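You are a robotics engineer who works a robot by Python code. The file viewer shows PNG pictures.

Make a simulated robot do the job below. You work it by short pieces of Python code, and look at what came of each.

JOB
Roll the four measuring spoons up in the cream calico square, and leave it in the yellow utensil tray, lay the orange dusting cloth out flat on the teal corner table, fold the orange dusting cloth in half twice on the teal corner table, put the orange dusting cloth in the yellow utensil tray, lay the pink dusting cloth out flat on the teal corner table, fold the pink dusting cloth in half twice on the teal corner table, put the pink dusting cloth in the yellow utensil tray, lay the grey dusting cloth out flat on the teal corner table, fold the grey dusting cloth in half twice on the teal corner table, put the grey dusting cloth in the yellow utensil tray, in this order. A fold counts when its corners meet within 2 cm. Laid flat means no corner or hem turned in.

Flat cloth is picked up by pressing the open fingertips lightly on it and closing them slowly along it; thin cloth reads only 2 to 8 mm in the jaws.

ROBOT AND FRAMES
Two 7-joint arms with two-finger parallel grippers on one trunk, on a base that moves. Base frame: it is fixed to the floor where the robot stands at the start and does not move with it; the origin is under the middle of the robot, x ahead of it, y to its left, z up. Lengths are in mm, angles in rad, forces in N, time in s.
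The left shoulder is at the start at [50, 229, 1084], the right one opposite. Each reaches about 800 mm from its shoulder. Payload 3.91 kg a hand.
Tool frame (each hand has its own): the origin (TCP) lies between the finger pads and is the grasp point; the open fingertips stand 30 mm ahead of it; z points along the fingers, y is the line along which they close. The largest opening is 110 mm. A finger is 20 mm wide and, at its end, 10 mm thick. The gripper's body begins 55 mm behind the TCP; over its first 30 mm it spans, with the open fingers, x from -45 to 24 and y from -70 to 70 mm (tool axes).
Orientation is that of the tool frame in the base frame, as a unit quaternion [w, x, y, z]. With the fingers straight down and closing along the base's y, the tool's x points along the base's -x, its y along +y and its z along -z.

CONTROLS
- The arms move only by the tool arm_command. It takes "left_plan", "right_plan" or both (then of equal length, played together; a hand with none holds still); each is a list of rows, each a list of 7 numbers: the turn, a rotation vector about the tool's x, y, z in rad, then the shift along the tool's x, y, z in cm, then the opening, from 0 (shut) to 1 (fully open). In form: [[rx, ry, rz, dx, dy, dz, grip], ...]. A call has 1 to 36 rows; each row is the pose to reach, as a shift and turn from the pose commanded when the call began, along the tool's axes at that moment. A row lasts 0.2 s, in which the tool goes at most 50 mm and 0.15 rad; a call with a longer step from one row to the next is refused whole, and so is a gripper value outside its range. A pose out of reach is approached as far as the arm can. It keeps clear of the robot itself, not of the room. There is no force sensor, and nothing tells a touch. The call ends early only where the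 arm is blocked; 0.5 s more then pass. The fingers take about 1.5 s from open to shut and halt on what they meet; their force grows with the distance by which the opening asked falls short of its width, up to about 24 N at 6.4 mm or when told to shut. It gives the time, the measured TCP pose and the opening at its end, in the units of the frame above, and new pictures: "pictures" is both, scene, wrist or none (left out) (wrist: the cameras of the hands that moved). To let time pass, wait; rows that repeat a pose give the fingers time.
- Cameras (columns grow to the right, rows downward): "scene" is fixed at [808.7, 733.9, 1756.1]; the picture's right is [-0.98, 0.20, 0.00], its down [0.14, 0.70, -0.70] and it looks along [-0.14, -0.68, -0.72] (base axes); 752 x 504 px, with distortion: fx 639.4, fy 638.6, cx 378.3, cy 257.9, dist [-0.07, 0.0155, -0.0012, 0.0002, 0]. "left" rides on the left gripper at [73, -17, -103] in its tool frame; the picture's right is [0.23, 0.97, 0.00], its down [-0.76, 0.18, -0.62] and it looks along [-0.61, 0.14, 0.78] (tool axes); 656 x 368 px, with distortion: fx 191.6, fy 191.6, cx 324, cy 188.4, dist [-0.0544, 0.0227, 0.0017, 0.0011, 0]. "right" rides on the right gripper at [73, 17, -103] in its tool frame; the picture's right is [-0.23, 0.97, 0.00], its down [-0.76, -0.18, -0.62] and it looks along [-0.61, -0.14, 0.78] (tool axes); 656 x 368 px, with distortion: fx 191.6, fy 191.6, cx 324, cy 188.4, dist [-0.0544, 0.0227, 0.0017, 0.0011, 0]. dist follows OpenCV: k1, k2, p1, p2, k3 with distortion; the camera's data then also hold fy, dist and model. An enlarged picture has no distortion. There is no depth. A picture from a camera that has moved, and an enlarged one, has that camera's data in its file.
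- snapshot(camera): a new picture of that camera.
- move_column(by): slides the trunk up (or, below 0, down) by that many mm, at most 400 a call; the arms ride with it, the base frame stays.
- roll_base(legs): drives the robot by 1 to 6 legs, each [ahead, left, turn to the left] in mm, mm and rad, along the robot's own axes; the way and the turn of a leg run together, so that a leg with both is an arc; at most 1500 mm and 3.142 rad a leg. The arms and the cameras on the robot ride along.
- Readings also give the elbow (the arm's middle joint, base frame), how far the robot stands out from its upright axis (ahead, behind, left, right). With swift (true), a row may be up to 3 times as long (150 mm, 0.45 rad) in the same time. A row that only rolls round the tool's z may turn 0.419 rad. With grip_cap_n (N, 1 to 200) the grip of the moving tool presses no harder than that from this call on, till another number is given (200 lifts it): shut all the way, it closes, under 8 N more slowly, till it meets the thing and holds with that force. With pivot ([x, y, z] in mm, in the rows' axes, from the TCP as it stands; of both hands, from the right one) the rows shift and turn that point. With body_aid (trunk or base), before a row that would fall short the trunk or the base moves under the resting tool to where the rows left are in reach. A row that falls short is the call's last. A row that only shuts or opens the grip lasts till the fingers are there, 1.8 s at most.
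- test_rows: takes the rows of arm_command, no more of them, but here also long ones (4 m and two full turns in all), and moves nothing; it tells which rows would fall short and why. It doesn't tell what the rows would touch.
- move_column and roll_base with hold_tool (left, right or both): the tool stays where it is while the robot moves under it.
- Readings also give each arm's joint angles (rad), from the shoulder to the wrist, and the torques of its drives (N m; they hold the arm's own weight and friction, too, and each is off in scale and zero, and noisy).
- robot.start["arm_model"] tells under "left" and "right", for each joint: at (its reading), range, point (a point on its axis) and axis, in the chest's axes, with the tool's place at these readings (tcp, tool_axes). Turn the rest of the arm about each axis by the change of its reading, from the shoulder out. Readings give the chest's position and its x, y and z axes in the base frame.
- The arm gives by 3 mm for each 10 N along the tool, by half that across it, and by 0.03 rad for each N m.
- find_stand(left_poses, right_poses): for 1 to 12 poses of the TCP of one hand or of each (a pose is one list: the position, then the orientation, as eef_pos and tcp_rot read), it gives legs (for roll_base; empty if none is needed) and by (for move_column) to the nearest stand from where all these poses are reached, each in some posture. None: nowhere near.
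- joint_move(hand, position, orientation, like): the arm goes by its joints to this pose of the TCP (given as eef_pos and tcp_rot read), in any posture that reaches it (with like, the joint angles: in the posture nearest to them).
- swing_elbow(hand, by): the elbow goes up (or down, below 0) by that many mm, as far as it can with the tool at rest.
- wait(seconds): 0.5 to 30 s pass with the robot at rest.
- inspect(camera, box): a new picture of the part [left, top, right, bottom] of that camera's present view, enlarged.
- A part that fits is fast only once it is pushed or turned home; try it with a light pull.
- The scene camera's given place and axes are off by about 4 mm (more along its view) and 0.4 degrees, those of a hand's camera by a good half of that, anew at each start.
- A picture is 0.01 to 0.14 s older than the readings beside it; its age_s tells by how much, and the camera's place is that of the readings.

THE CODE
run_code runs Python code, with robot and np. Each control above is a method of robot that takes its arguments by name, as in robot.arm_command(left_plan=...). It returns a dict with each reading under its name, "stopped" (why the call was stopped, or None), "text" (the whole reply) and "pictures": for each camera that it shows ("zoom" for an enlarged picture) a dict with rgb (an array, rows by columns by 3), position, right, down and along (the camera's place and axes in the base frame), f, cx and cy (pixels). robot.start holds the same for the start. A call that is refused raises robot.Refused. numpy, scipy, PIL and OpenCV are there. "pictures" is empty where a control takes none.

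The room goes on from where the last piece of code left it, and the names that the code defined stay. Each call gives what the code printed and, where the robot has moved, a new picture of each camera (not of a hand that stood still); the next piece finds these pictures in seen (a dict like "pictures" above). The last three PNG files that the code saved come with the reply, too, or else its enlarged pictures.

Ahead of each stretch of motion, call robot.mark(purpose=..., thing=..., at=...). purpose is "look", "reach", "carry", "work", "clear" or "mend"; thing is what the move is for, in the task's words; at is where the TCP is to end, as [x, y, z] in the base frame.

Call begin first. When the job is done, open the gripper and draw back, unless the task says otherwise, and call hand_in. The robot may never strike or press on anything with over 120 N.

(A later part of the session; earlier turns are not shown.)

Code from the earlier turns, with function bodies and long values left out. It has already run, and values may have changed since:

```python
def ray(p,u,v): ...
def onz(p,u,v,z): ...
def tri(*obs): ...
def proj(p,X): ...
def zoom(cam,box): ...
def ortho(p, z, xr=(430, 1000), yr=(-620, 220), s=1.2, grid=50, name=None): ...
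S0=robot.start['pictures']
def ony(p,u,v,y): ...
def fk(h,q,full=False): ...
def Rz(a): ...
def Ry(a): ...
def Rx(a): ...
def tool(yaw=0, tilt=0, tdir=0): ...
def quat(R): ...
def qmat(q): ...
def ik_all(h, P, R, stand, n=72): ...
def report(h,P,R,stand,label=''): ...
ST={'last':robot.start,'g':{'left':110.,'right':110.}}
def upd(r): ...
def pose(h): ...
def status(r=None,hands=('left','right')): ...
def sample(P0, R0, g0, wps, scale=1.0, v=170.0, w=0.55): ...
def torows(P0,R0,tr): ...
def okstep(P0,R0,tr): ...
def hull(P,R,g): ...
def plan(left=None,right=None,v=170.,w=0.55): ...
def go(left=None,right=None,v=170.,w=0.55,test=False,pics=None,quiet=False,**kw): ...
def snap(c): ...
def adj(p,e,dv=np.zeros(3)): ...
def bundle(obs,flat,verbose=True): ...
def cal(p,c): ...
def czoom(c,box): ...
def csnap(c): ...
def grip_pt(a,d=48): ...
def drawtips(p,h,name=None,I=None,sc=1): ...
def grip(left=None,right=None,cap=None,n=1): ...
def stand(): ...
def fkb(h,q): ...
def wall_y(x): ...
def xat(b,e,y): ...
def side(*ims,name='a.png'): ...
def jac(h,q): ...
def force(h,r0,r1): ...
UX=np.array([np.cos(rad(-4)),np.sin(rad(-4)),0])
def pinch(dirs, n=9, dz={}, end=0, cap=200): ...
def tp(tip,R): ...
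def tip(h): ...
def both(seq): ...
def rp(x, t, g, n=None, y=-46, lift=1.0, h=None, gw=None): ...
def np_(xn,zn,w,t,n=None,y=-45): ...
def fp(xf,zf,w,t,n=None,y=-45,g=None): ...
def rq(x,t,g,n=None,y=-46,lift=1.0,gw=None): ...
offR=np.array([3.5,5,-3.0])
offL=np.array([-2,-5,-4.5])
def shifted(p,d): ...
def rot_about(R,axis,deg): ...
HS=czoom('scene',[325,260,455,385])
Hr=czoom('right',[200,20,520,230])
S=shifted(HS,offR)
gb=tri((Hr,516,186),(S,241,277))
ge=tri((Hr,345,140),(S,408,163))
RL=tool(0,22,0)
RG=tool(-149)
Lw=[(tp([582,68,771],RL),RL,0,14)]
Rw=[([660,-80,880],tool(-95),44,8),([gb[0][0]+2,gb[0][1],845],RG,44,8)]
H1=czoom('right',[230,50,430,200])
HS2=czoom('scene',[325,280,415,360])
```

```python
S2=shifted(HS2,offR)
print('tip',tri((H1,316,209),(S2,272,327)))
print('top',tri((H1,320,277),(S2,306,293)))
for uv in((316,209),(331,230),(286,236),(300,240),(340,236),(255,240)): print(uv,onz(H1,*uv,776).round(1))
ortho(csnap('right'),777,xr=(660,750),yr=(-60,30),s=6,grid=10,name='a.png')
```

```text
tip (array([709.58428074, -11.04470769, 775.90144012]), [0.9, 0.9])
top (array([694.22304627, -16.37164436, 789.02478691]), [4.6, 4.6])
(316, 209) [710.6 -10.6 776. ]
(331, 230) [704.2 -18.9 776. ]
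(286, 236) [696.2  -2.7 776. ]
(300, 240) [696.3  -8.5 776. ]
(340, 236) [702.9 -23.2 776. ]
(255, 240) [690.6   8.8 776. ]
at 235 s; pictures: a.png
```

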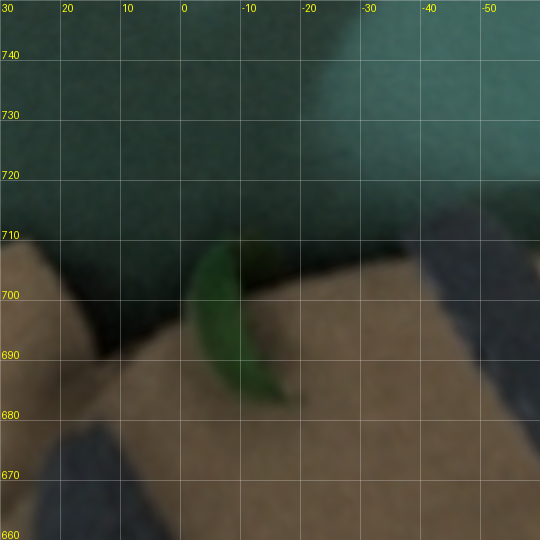

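```python
RG=tool(-156)
r=go(right=[([710,-6.5,815],RG,30,3),([710,-6.5,798],None,28,3)])
if not r['stopped']: grip(right=0,cap=200)
side(czoom('right',[250,80,410,200])['rgb'],czoom('scene',[325,280,415,360])['rgb'])
```

```text
t 236.8 stopped: None
  right [709.5, -5.7, 798.6] z [-0. -0. -1.] x [ 0.91  0.41 -0.  ] w 27.8 elb [ 504. -224.  972.] q [ 1.17  0.28 -1.24  1.28 -2.    1.66  0.46]
widths 1.8 7.6 None
at 238 s; pictures: scene, right, a.png
```

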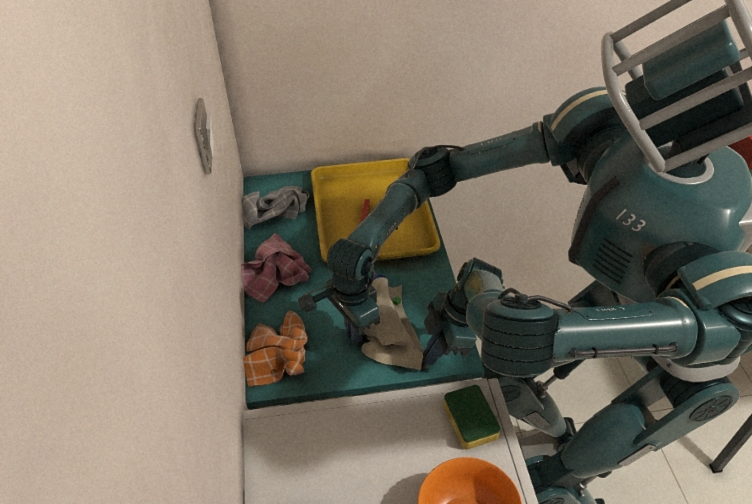

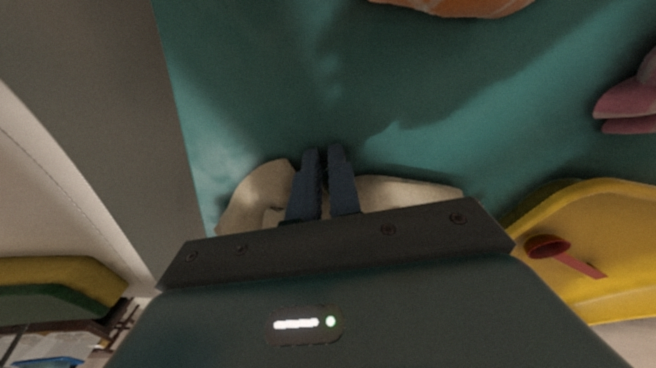

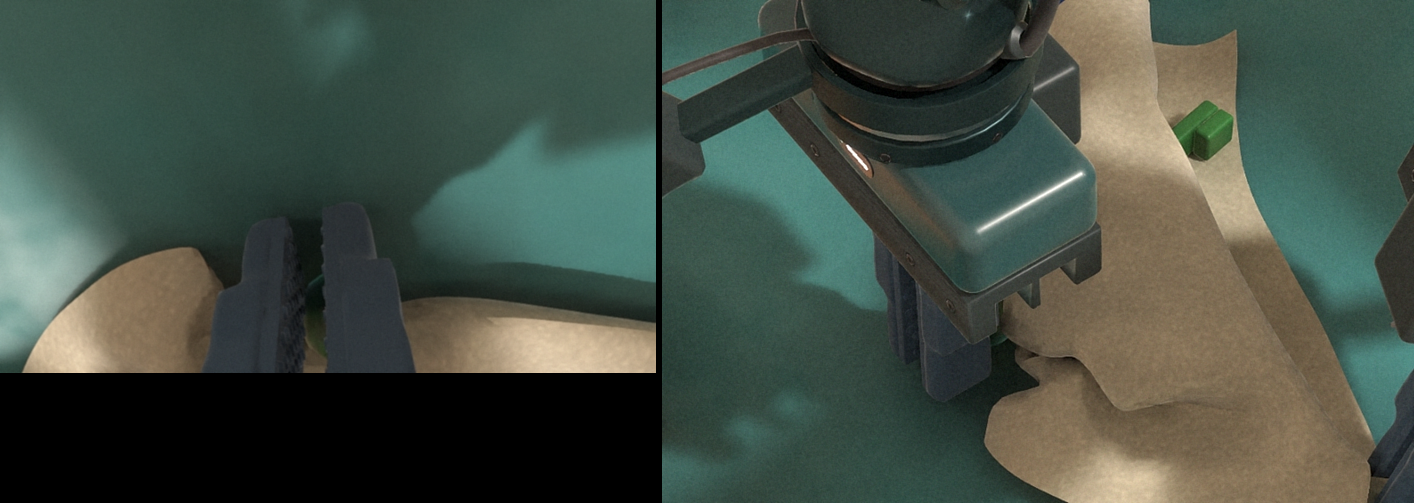

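```python
r0=ST['last']
wp=[([735,-10,822],tool(-165),0,4),([745,-90,850],tool(-195),0,6)]
r1=go(right=wp)
print(force('right',r0,r1).round(1),r1['left_width'])
side(czoom('left',[0,60,330,260])['rgb'],czoom('scene',[300,250,440,380])['rgb'])
```

```text
t 241.6 stopped: None
  right [745.3, -90.7, 850.0] z [ 0.  0. -1.] x [ 0.97 -0.26  0.  ] w 6.9 elb [ 500. -260.  995.] q [ 1.24  0.4  -1.12  1.21 -1.98  1.74  0.93]
[-0.1  1.2 -1. ] 1.8
at 242 s; pictures: scene, right, a.png
```

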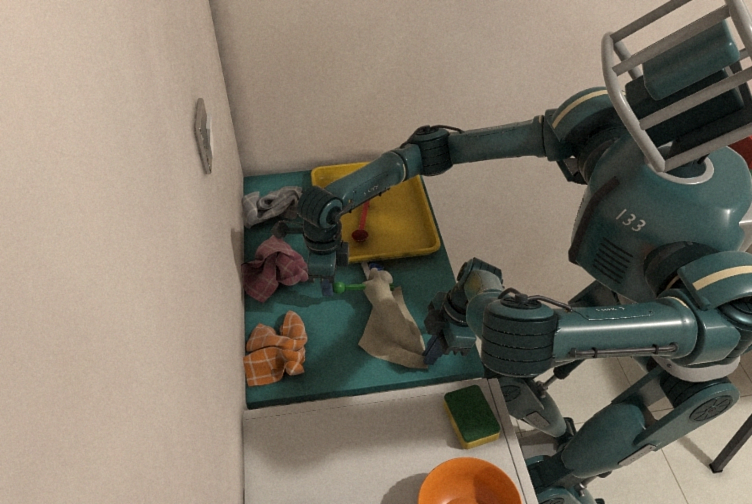

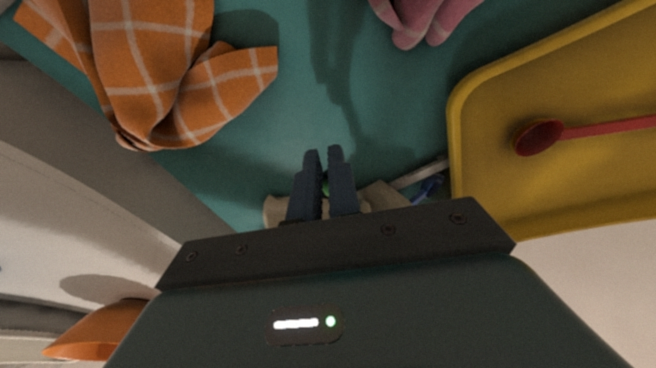

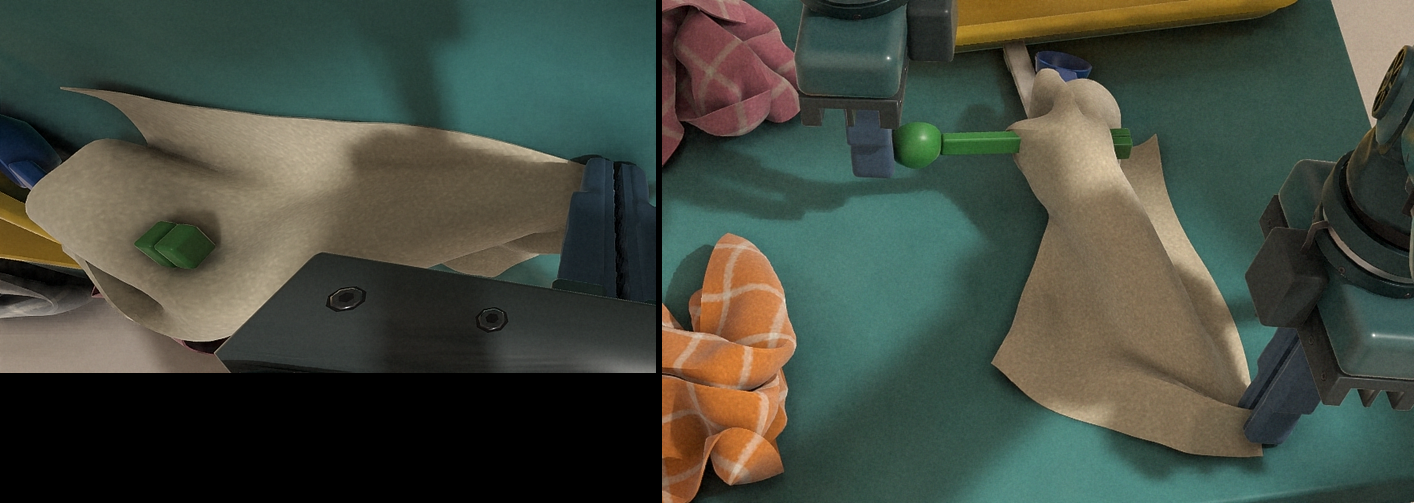

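```python
r0=ST['last']
wp=[([738,-150,852],tool(-218),0,5),([722,-215,852],tool(-236),0,5)]
r1=go(right=wp)
print(force('right',r0,r1).round(1),r1['left_width'])
side(czoom('left',[0,60,330,260])['rgb'],czoom('scene',[300,220,450,380])['rgb'])
```

```text
t 245.8 stopped: None
  right [721.8, -215.2, 851.7] z [ 0. -0. -1.] x [ 0.56 -0.83  0.  ] w 0.0 elb [ 451. -337.  990.] q [ 1.14  0.68 -1.    1.35 -1.96  1.77  1.46]
[3.5 3.  0.7] 1.8
at 246 s; pictures: scene, right, a.png
```

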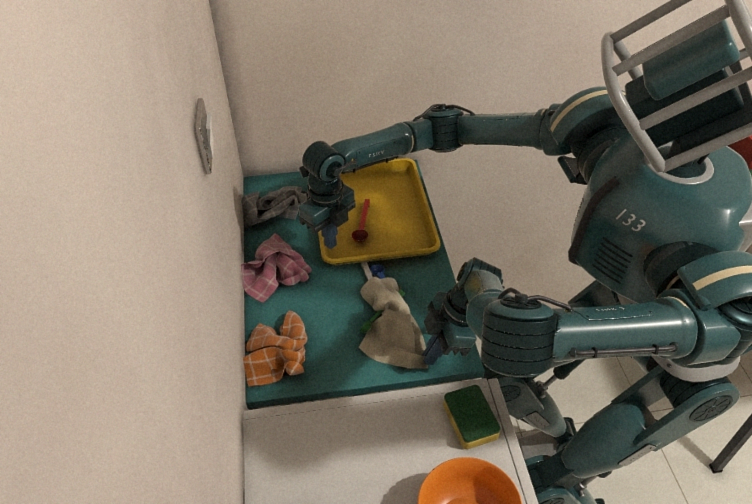

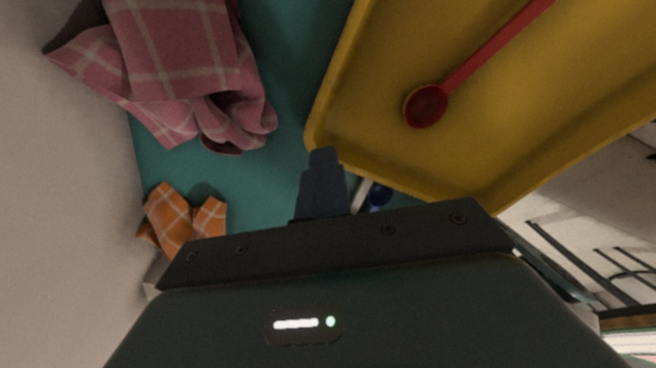

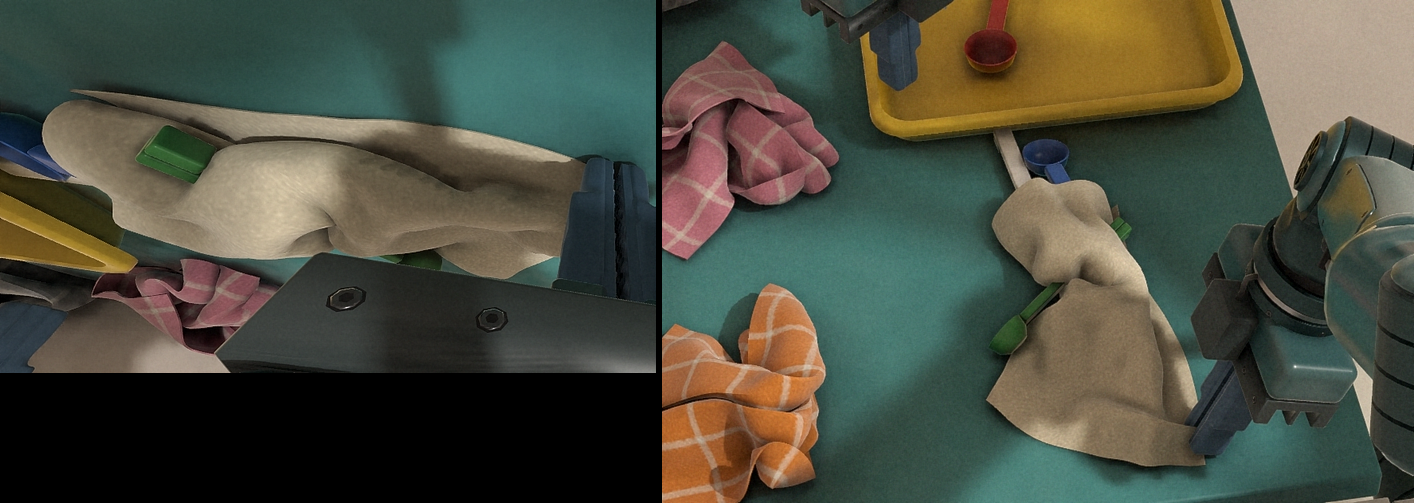

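```python
HS2=czoom('scene',[335,280,425,360]);S2=shifted(HS2,offR)
RG=tool(-138)
robot.mark(purpose='mend',thing='green measuring spoon',at=[682,-22,845])
go(right=[([705,-110,868],tool(-185),20,7),([682,-22,848],RG,30,7)])
H1=czoom('right',[230,50,430,200])
side(H1['rgb'],HS2['rgb']);ortho(csnap('right'),777,xr=(620,730),yr=(-80,30),s=5,grid=10,name='b.png')
```

```text
t 249.7 stopped: None
  right [681.9, -21.1, 848.1] z [-0.  0. -1.] x [ 0.74  0.67 -0.  ] w 30.6 elb [ 500. -256.  990.] q [ 1.22  0.38 -1.21  1.49 -1.91  1.75  0.24]
at 250 s; pictures: scene, right, a.png, b.png
```

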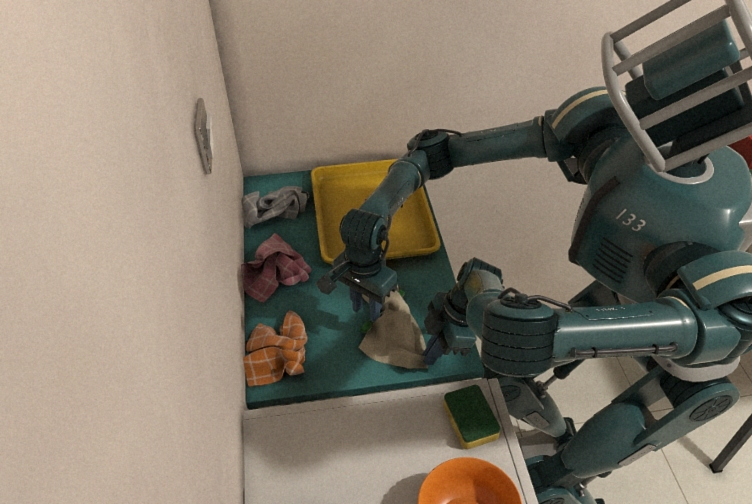

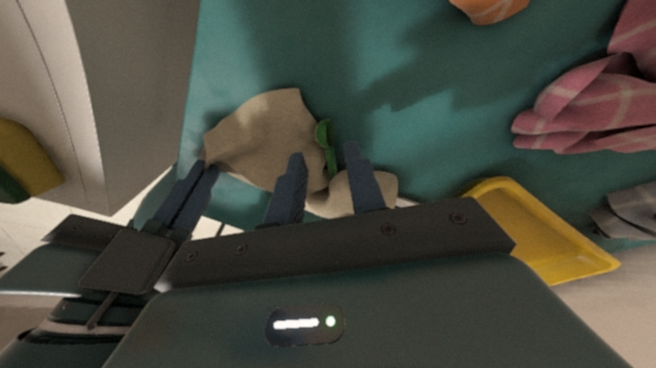

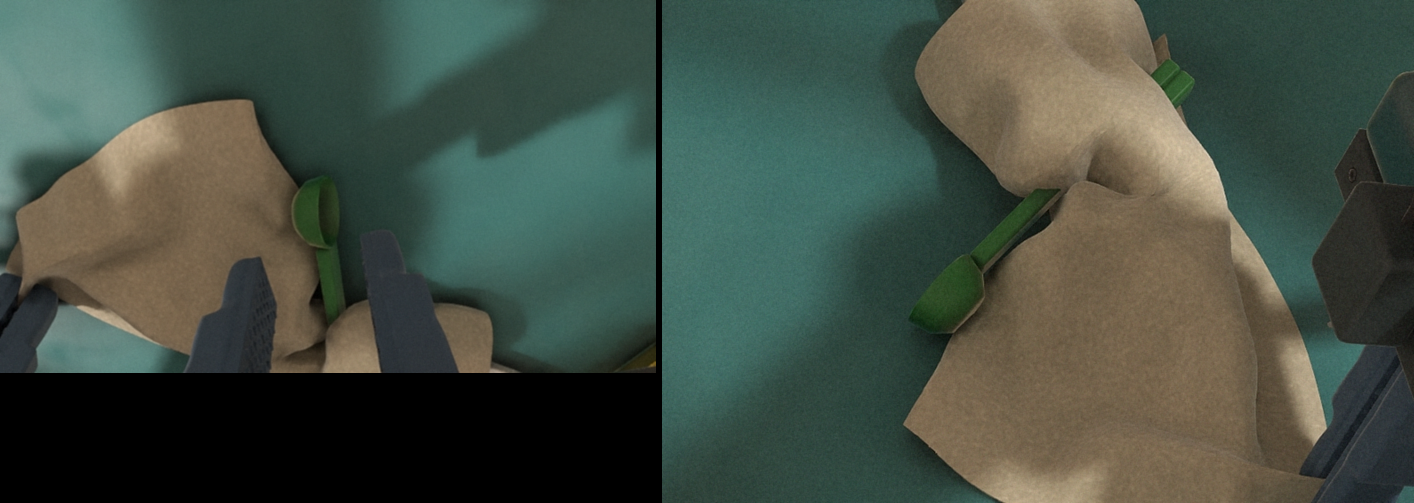

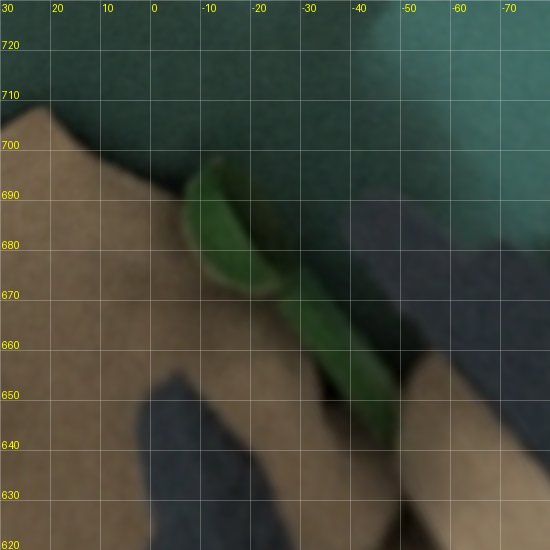

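```python
nk=tri((H1,326,250),(S2,316,264));ho=tri((H1,335,315),(S2,388,192));print(nk,ho)
u=ho[0]-nk[0];u/=np.linalg.norm(u);gp=nk[0]+u*13;yw=np.degrees(np.arctan2(-u[1],-u[0]))-180;print(gp,yw)
RG=tool(yw)
r=go(right=[([gp[0],gp[1],gp[2]+45],RG,20,3),([gp[0],gp[1],gp[2]+24],None,19,3)])
if not r['stopped']: grip(right=0,cap=200)
side(czoom('right',[250,80,410,200])['rgb'],czoom('scene',[335,280,425,360])['rgb'])
```

```text
(array([671.79725627, -29.2325283 , 775.96867433]), [0.1, 0.1]) (array([645.39576802, -49.33115399, 778.73598336]), [1.3, 1.3])
[661.48925962 -37.07968314 777.04912146] -142.71911842186634
t 251.7 stopped: None
  right [661.4, -37.2, 801.6] z [-0.   -0.01 -1.  ] x [ 0.8   0.6  -0.01] w 19.6 elb [ 482. -275.  966.] q [ 1.13  0.45 -1.24  1.57 -1.97  1.69  0.34]
widths 1.8 5.1 None
at 253 s; pictures: scene, right, a.png
```

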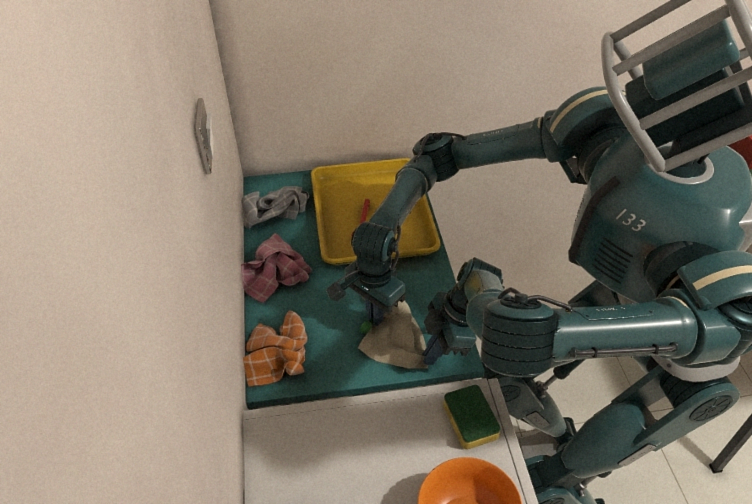

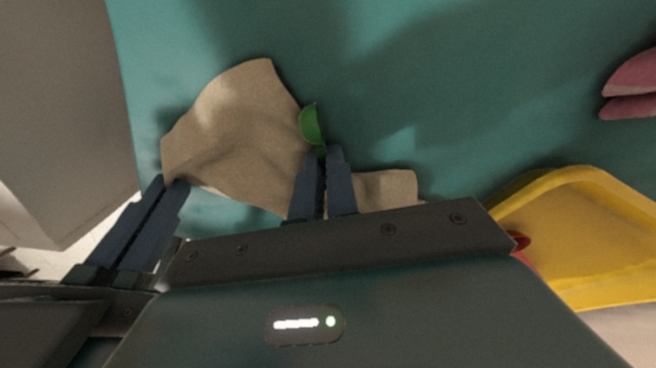

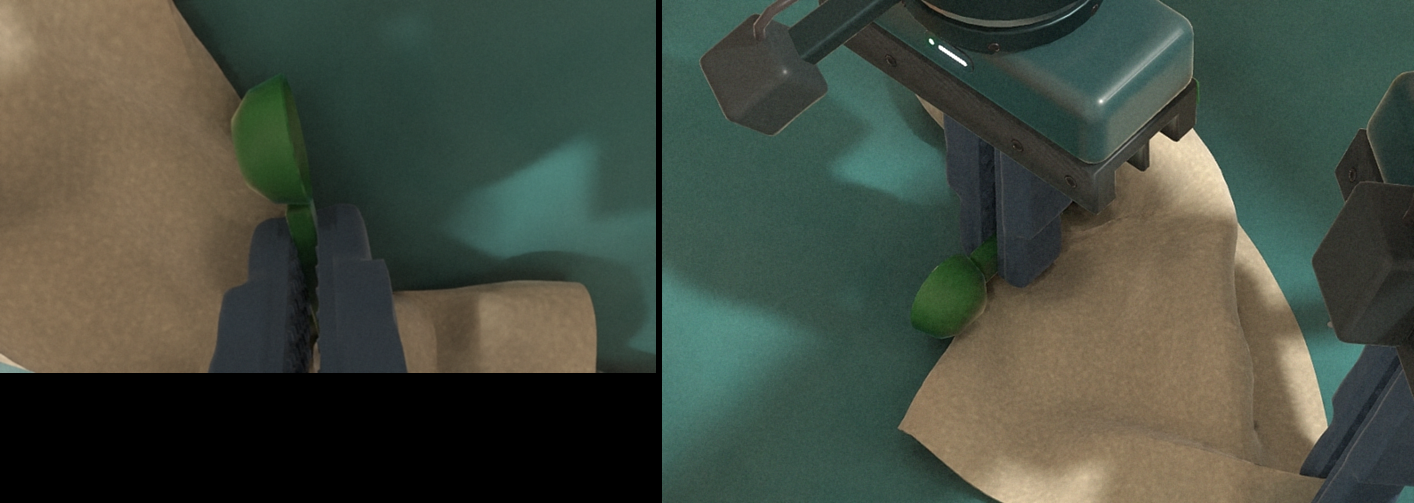

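```python
r0=ST['last']
wp=[([680,-40,832],tool(-155),0,4),([698,-100,850],tool(-195),0,6),([680,-150,858],tool(-232),0,6),([690,-175,862],tool(-238),0,4)]
r1=go(right=wp)
print(force('right',r0,r1).round(1),r1['left_width'])
side(czoom('left',[0,60,330,260])['rgb'],czoom('scene',[300,220,450,380])['rgb'])
```

```text
t 256.9 stopped: None
  right [689.7, -175.4, 860.7] z [ 0.    0.01 -1.  ] x [ 0.53 -0.85 -0.  ] w 5.1 elb [ 446. -342.  987.] q [ 1.13  0.7  -1.01  1.54 -1.92  1.8   1.67]
[-1.9  3.3 -2.9] 1.8
at 257 s; pictures: scene, right, a.png
```

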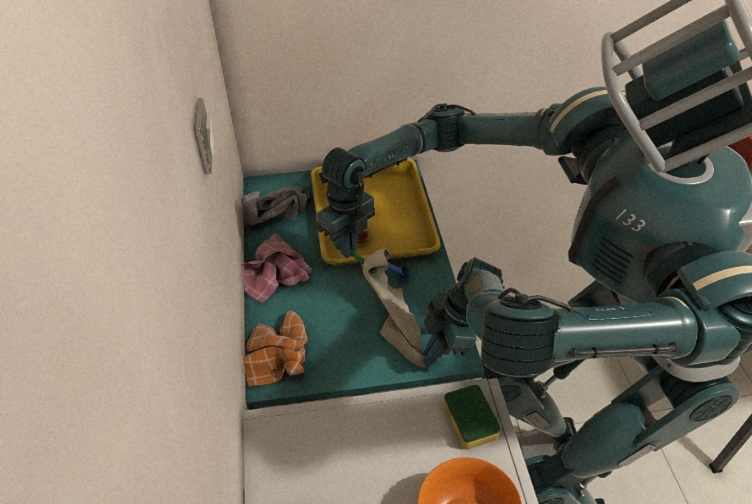

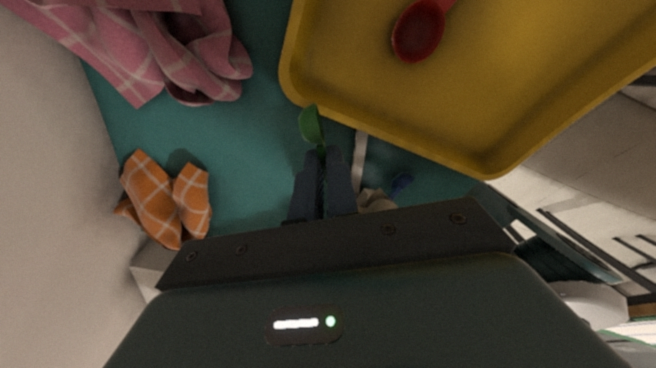

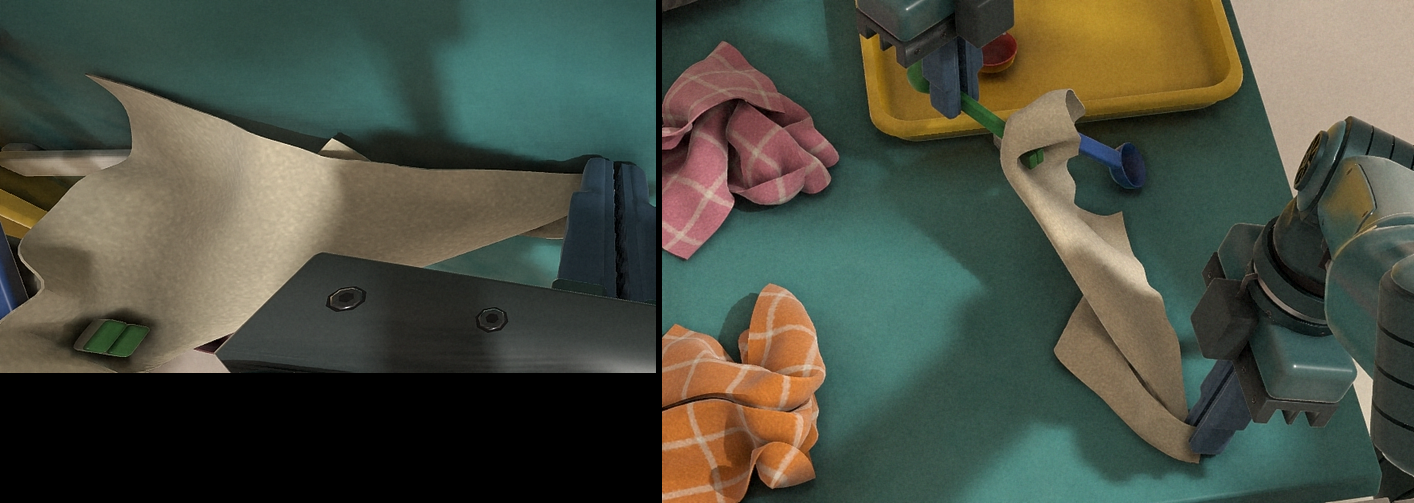

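```python
r0=ST['last']
r1=go(right=[([700,-215,866],tool(-243),0,5)])
print(force('right',r0,r1).round(1),r1['left_width'])
side(czoom('left',[0,60,330,260])['rgb'],czoom('scene',[300,220,450,380])['rgb'])
```

```text
t 262.0 stopped: None
  right [699.2, -212.7, 866.2] z [-0. -0. -1.] x [ 0.46 -0.89  0.  ] w 5.1 elb [ 441. -351.  995.] q [ 1.15  0.74 -1.    1.47 -1.92  1.8   1.66]
[-0.5  4.4 -1.8] 1.8
at 262 s; pictures: scene, right, a.png
```

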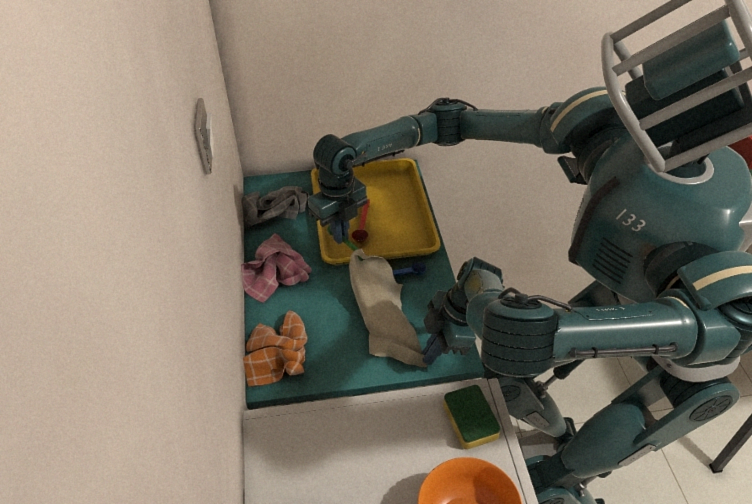

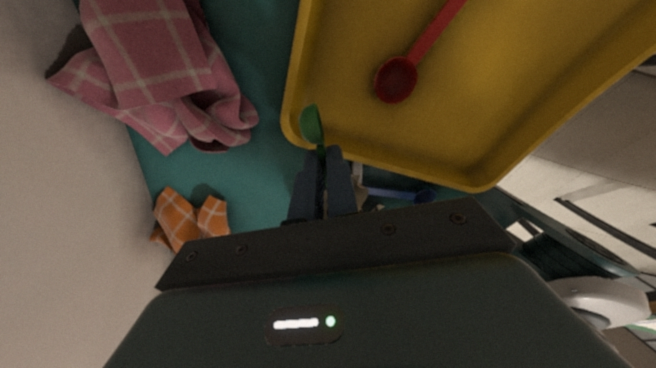

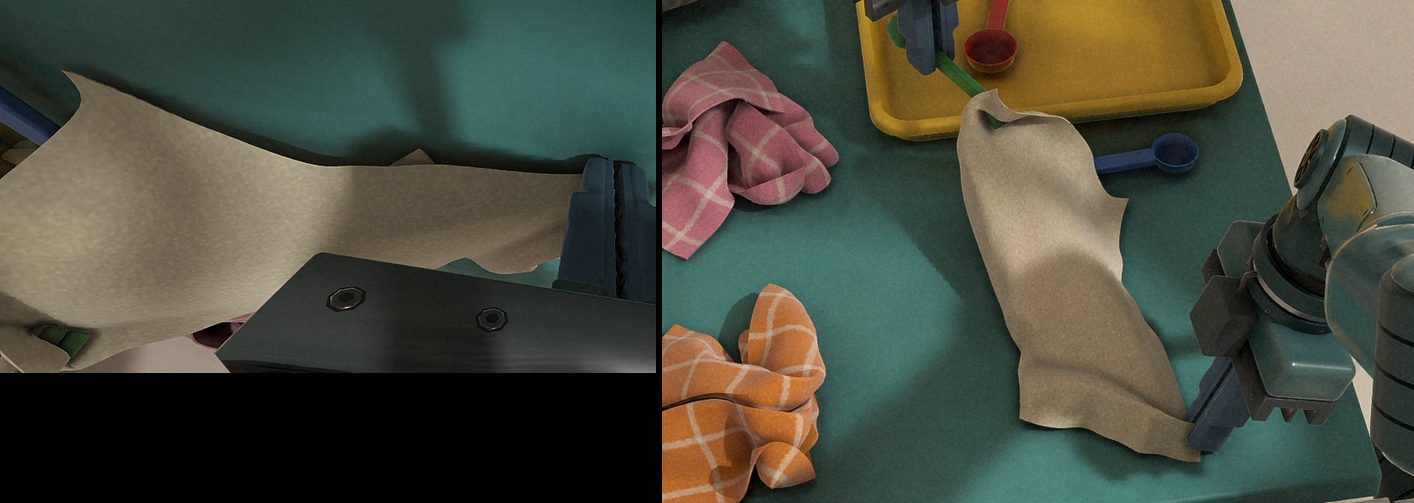

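```python
r0=ST['last']
r1=go(right=[([700,-255,868],tool(-250),0,5)])
print(force('right',r0,r1).round(1),r1['left_width'])
side(czoom('left',[0,60,330,260])['rgb'],czoom('scene',[300,200,460,380])['rgb'])
```

```text
t 266.9 stopped: None
  right [700.5, -257.6, 868.5] z [ 0.01 -0.   -1.  ] x [ 0.34 -0.94  0.  ] w 5.1 elb [ 426. -368.  999.] q [ 1.14  0.81 -0.97  1.43 -1.91  1.78  1.66]
[ 3.2 -4.8  4. ] 1.8
at 267 s; pictures: scene, right, a.png
```

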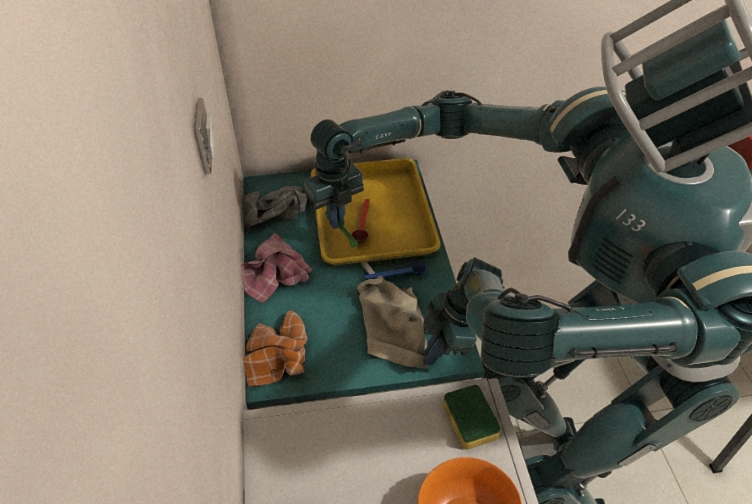

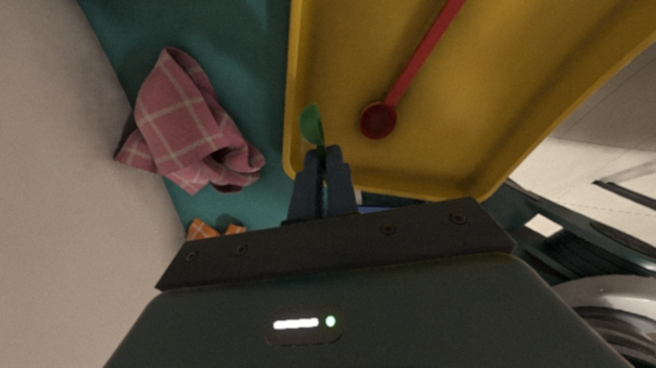

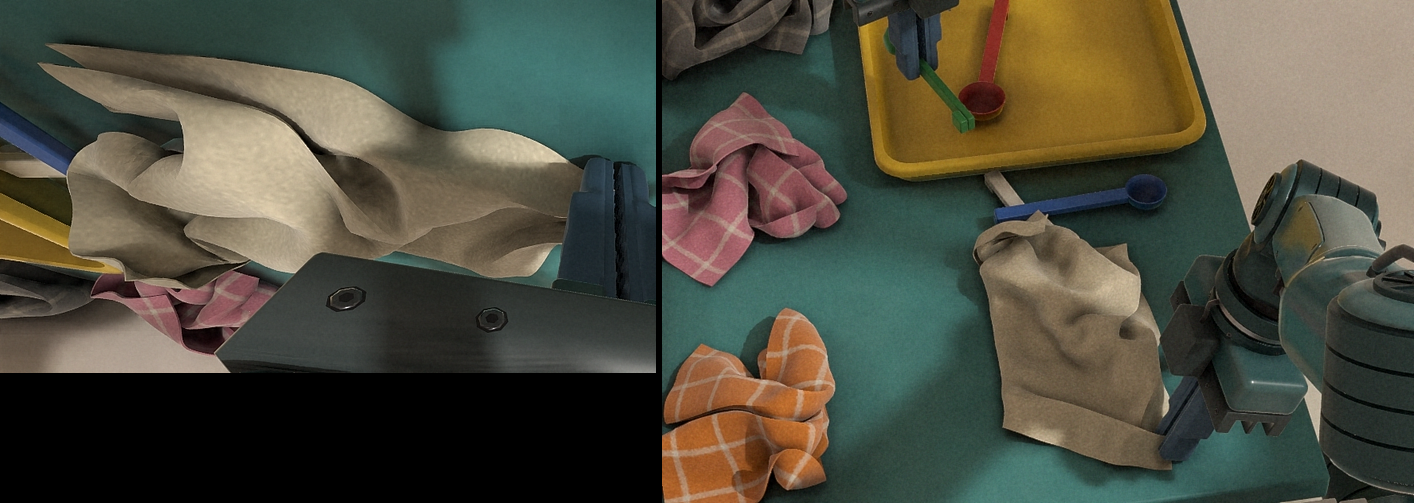

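```python
RG=tool(-262,-24,0)
wp=[(tp([620,-330,835],tool(-258,-12,0)),tool(-258,-12,0),0,5),(tp([580,-345,778],RG),RG,0,5)]
RL=tool(0,22,0)
Lw=[(tp([590,60,850],RL),RL,0,5),(tp([610,70,930],RL),RL,0,5)]
go(right=wp,left=Lw,test=True)
r=go(right=wp,left=Lw)
if not r['stopped']:
    grip(right=30)
    go(right=[(tp([595,-340,835],RG),RG,30,3),([600,-230,885],tool(-200),34,8)])
side(czoom('right',[170,20,490,220])['rgb'],czoom('scene',[300,200,460,380])['rgb'])
```

```text
left rows 10 min tip z 773 body z 846 max x 620 y -10..140
right rows 10 min tip z 773 body z 826 max x 767 y -442..-202
every row is in reach
t 269.8 stopped: None
  left [598.9, 69.1, 958.3] z [ 0.37  0.01 -0.93] x [-0.93  0.   -0.37] w 1.8 elb [ 516.  353. 1229.] q [ 2.08  0.23 -1.9   1.94 -1.56  1.26 -1.42]
  right [592.6, -343.8, 805.3] z [-0.41  0.   -0.91] x [ 0.13 -0.99 -0.06] w 5.1 elb [ 377. -405. 1005.] q [ 1.07  1.01 -1.16  1.37 -1.7   1.91  1.71]
widths 1.8 29.9 None
t 274.7 stopped: None
  right [599.7, -230.4, 885.0] z [ 0.01 -0.   -1.  ] x [ 0.94 -0.34  0.01] w 33.8 elb [ 367. -421. 1055.] q [ 1.35  1.11 -1.33  1.92 -1.65  1.64  1.1 ]
at 275 s; pictures: scene, right, left, a.png
```

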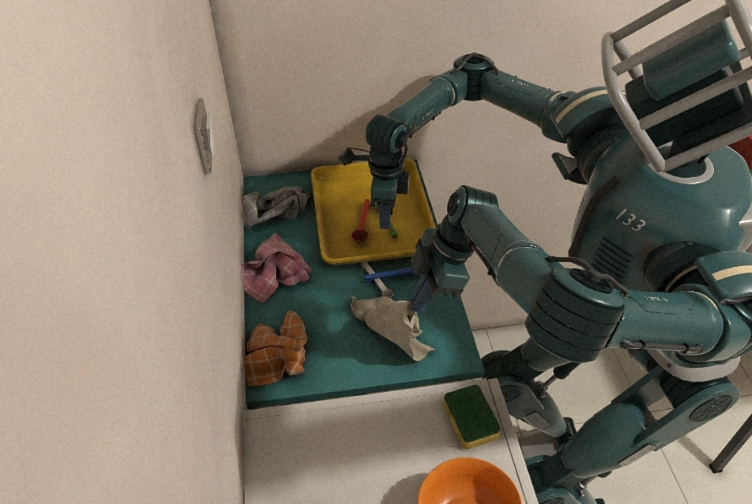

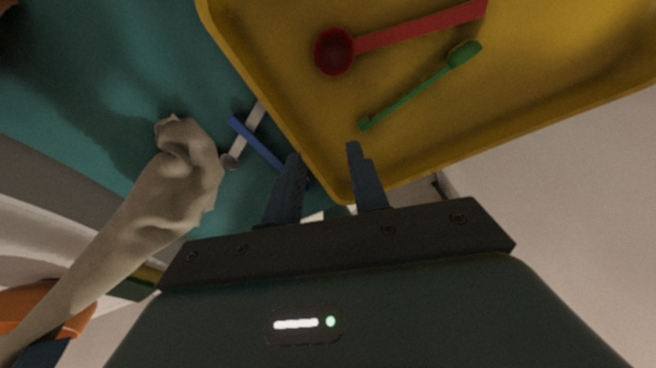

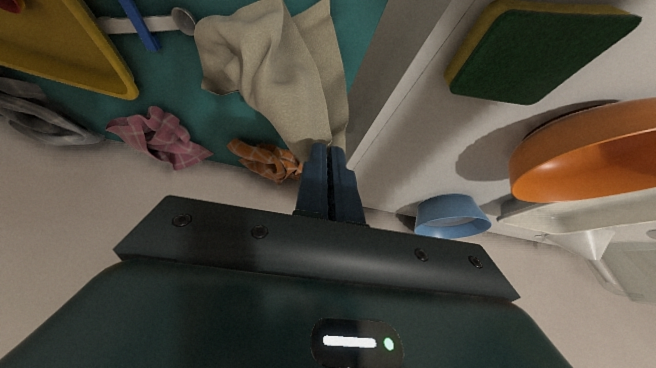

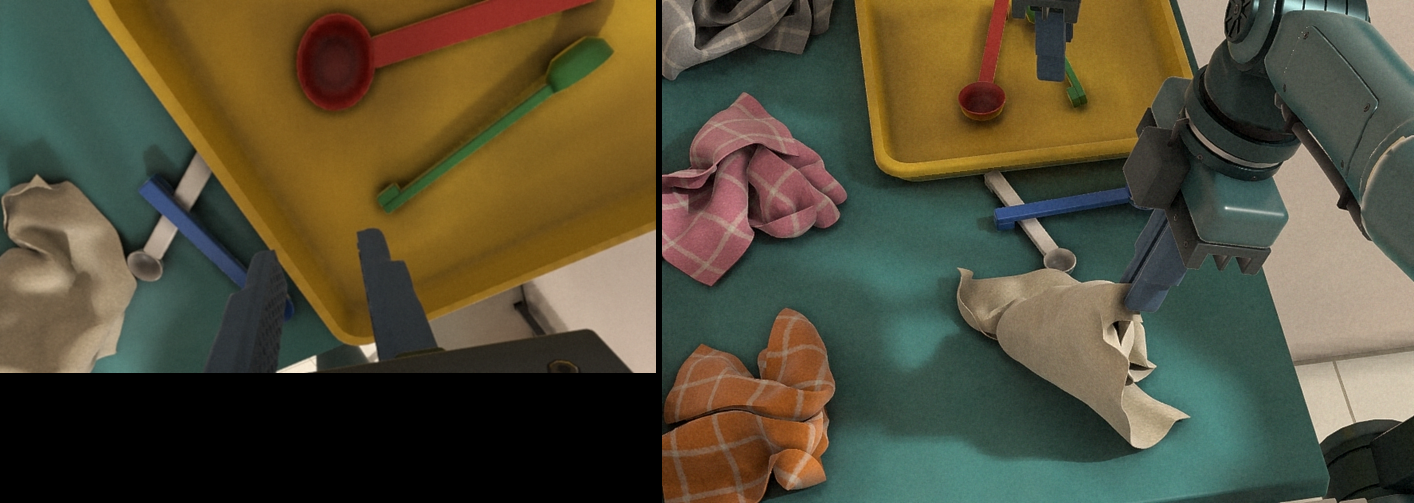

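```python
S2=shifted(czoom('scene',[300,200,460,380]),offR);H1=czoom('right',[170,20,490,220])
be=tri((H1,145,184),(S2,334,214));print('blue end',be)
print('white bowl',tri((H1,145,265),(S2,398,259)))
bb=onz(cal(S0['scene'],'scene'),0,0,780)
bb=onz(shifted(S2,np.zeros(3)),484,188,779);print('blue bowl',bb)
u=(be[0]-bb);u/=np.linalg.norm(u);gp=bb+u*45;yw=np.degrees(np.arctan2(u[1],u[0]))-180;print(gp,yw)
robot.mark(purpose='mend',thing='blue measuring spoon',at=[float(gp[0]),float(gp[1]),805])
go(right=[([gp[0],gp[1],850],tool(yw),26,5)])
H1=czoom('right',[230,50,430,220]);ortho(csnap('right'),779,xr=(530,690),yr=(-210,-70),s=4,grid=10,name='b.png')
```

```text
blue end (array([ 662.43217431, -146.51183796,  779.24788732]), [2.3, 2.3])
white bowl (array([624.27964219, -97.55430945, 773.83601275]), [2.3, 2.3])
blue bowl [ 544.31623768 -149.7010905   779.        ]
[ 589.2997439  -148.48648927  779.0944059 ] -178.45333044888076
t 276.1 stopped: None
  right [589.1, -148.1, 850.8] z [-0. -0. -1.] x [ 1.    0.03 -0.  ] w 25.8 elb [ 411. -390. 1038.] q [ 1.32  0.93 -1.42  1.99 -1.72  1.59  0.98]
at 276 s; pictures: scene, right, b.png
```

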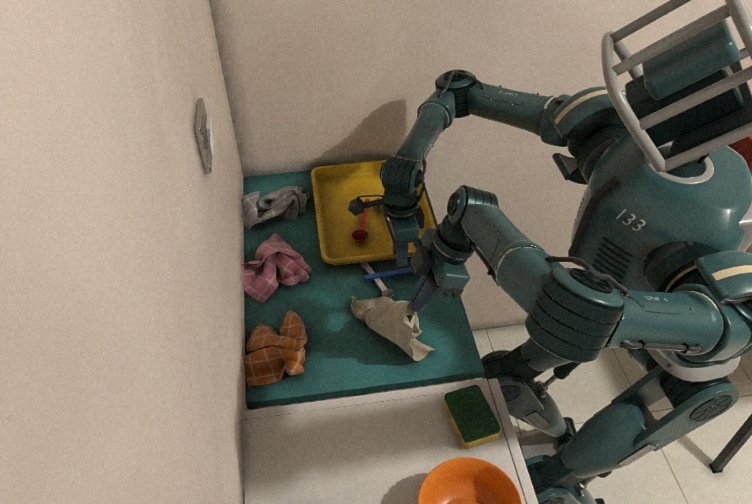

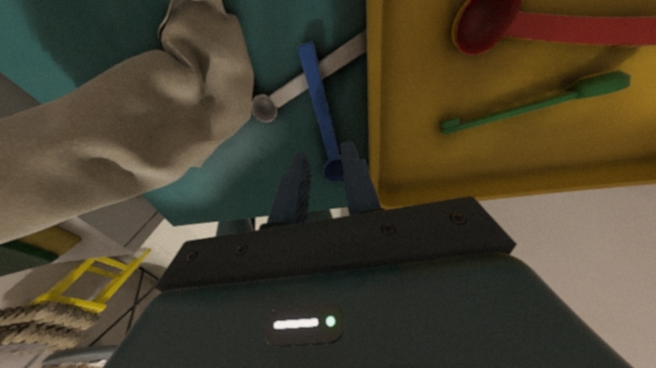

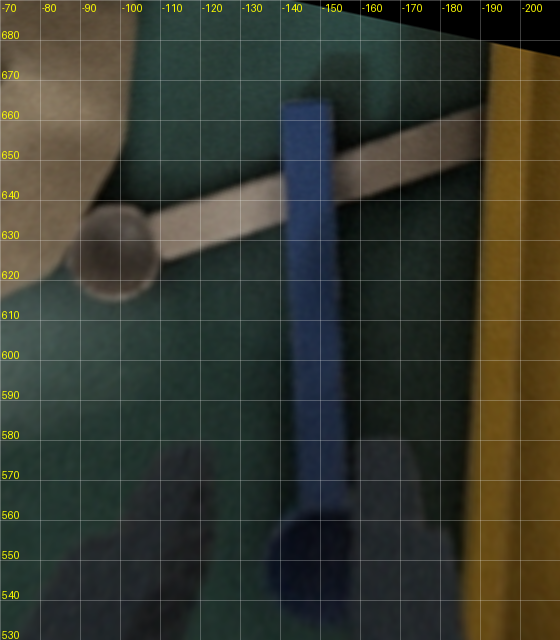

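```python
def pick(h,P,R,g=24,cap=14,above=16):
    P=np.array(P,float)
    r=go(**{h:[(P+[0,0,above],R,g,3),(P,R,g,3)]},quiet=True)
    if r['stopped'] or abs(pose(h)[0][2]-P[2])>2.5: print('pick: not at depth',pose(h)[0]);return False
    grip(**{h:0},cap=cap);return ST['last'][h+'_width']>3
if pick('right',[593,-149,803],tool(-178)):
    r=go(right=[([595,-152,850],None,0,3),([650,-290,868],tool(-135),0,7),([688,-418,835],tool(-94),0,7),([688,-420,807],None,0,3)],quiet=True)
    if not r['stopped']:
        grip(right=24)
        go(right=[([686,-412,850],None,26,3),([660,-260,872],tool(-82),26,4),([641,-137,845],tool(-72),26,4)])
H1=czoom('right',[230,30,430,200]);ortho(csnap('right'),776,xr=(560,720),yr=(-210,-70),s=4,grid=10,name='b.png')
```

```text
widths 1.8 11.3 None
widths 1.8 24.2 None
t 287.3 stopped: None
  right [641.9, -136.5, 843.6] z [ 0. -0. -1.] x [-0.31  0.95 -0.  ] w 25.3 elb [ 443. -362. 1037.] q [ 1.36  0.79 -1.45  1.76 -1.73  1.57 -0.97]
at 287 s; pictures: scene, right, b.png
```

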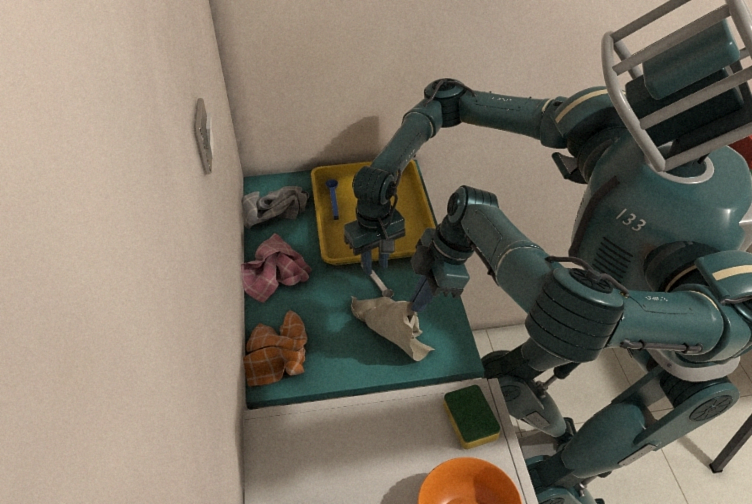

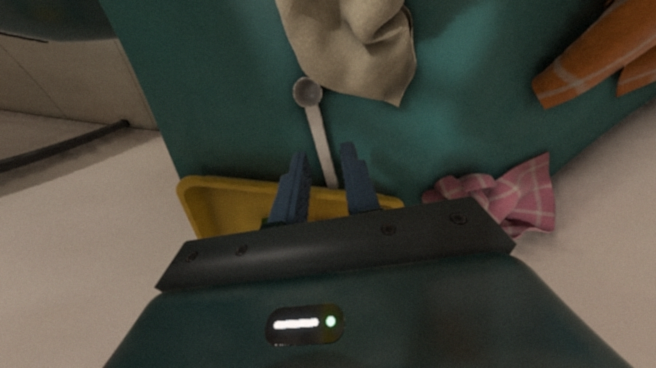

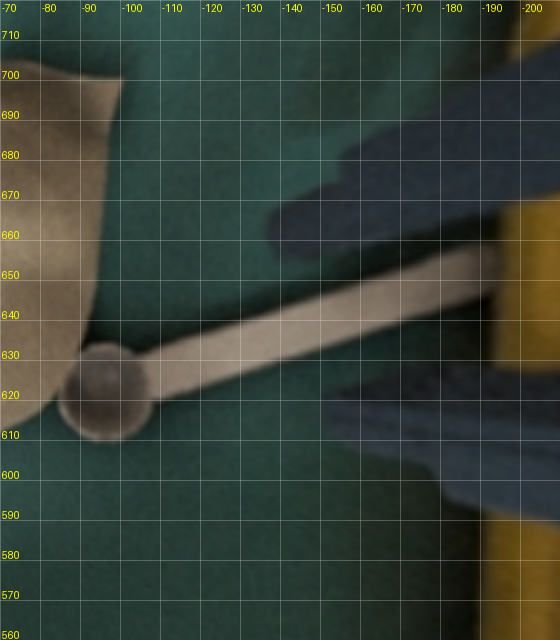

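```python
if pick('right',[635,-137,800.5],tool(-72)):
    RL=tool(0,22,0)
    r=go(right=[([629,-117,808],None,0,3),([635,-125,852],None,0,3),([690,-272,848],tool(-93),0,6),([691,-274,806],None,0,3)],
         left=[(tp([625,60,1010],RL),RL,0,6),(tp([640,30,1090],RL),RL,0,9)],quiet=True)
    if not r['stopped']:
        grip(right=24)
        go(right=[([688,-274,855],None,30,3),([590,-240,900],tool(-94,20,60),60,5)])
side(czoom('left',[170,0,490,220])['rgb'],czoom('scene',[300,160,500,380])['rgb'])
```

```text
widths 1.8 11.3 None
widths 1.8 24.2 None
t 297.0 stopped: None
  right [590.1, -239.8, 900.1] z [ 0.17  0.29 -0.94] x [0.04 0.95 0.3 ] w 60.5 elb [ 298. -447. 1065.] q [ 1.28  1.35 -1.26  2.   -1.46  1.31 -0.93]
at 297 s; pictures: scene, right, left, a.png
```

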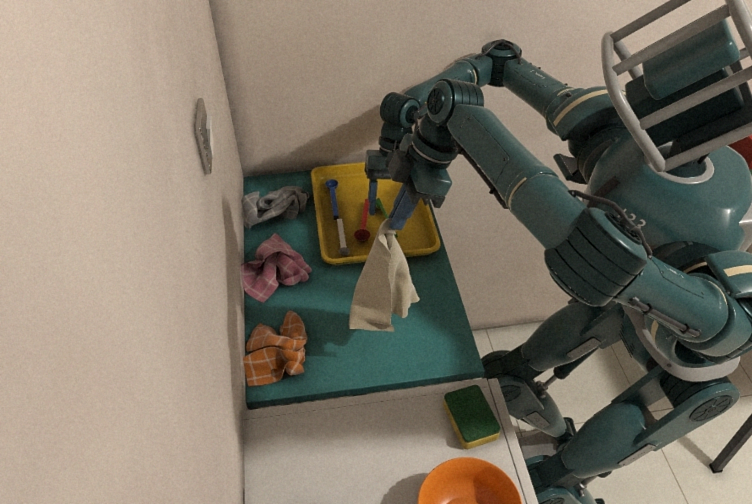

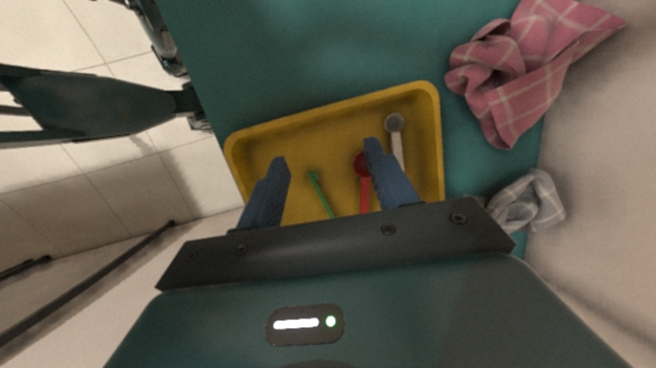

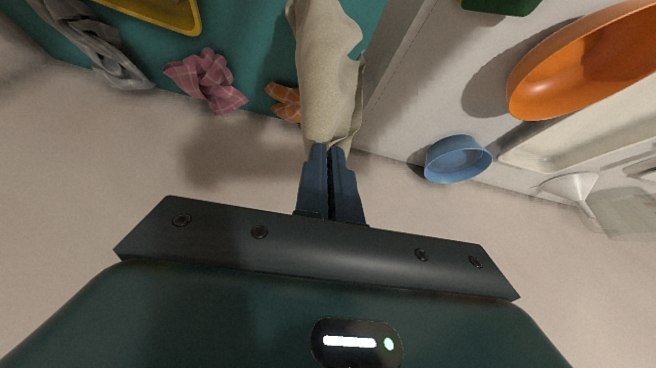

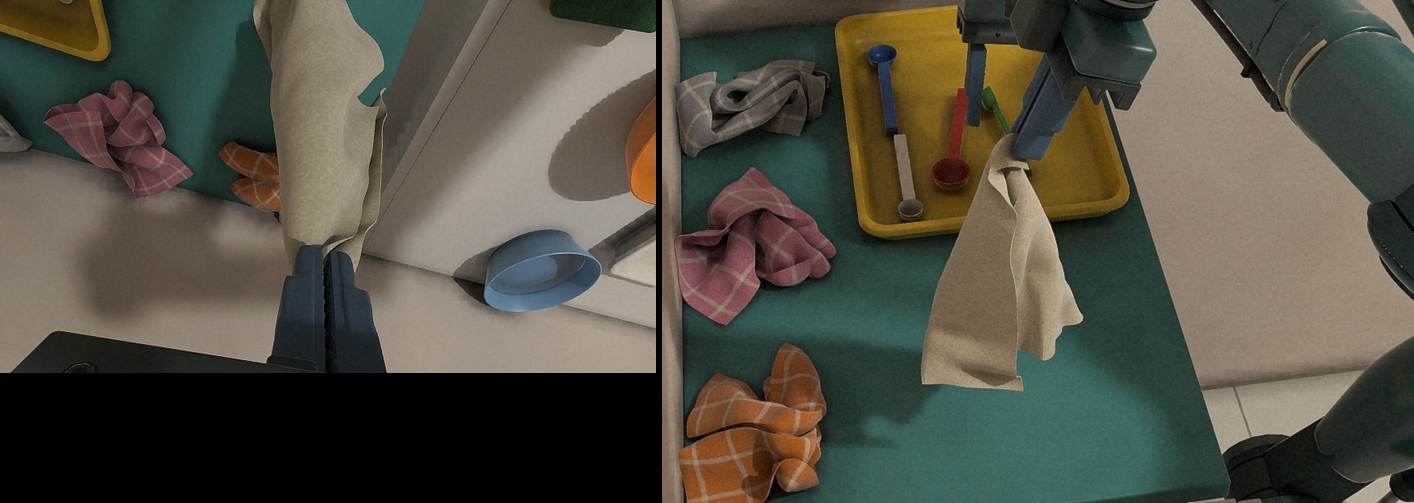

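```python
HS=czoom('scene',[335,220,435,345]);HL=czoom('left',[260,0,400,160])
side(HS['rgb'],HL['rgb']);status()
print(proj(HS,tip('left')-offL),[proj(HS,[640,30,z]).round() for z in (1000,900,800,767)])
```

```text
t 297.0 stopped: None
  left [627.9, 29.8, 1117.0] z [ 0.38  0.01 -0.92] x [-0.92 -0.   -0.38] w 1.8 elb [ 488.  321. 1277.] q [ 2.25  0.13 -1.7   1.52 -1.28  1.52 -1.74]
  right [590.1, -239.8, 900.1] z [ 0.17  0.29 -0.94] x [0.04 0.95 0.3 ] w 60.5 elb [ 298. -447. 1065.] q [ 1.28  1.35 -1.26  2.   -1.46  1.31 -0.93]
[[412.93805279  20.13492217]] [array([[410., 181.]]), array([[407., 339.]]), array([[404., 479.]]), array([[403., 521.]])]
at 298 s; pictures: a.png
```

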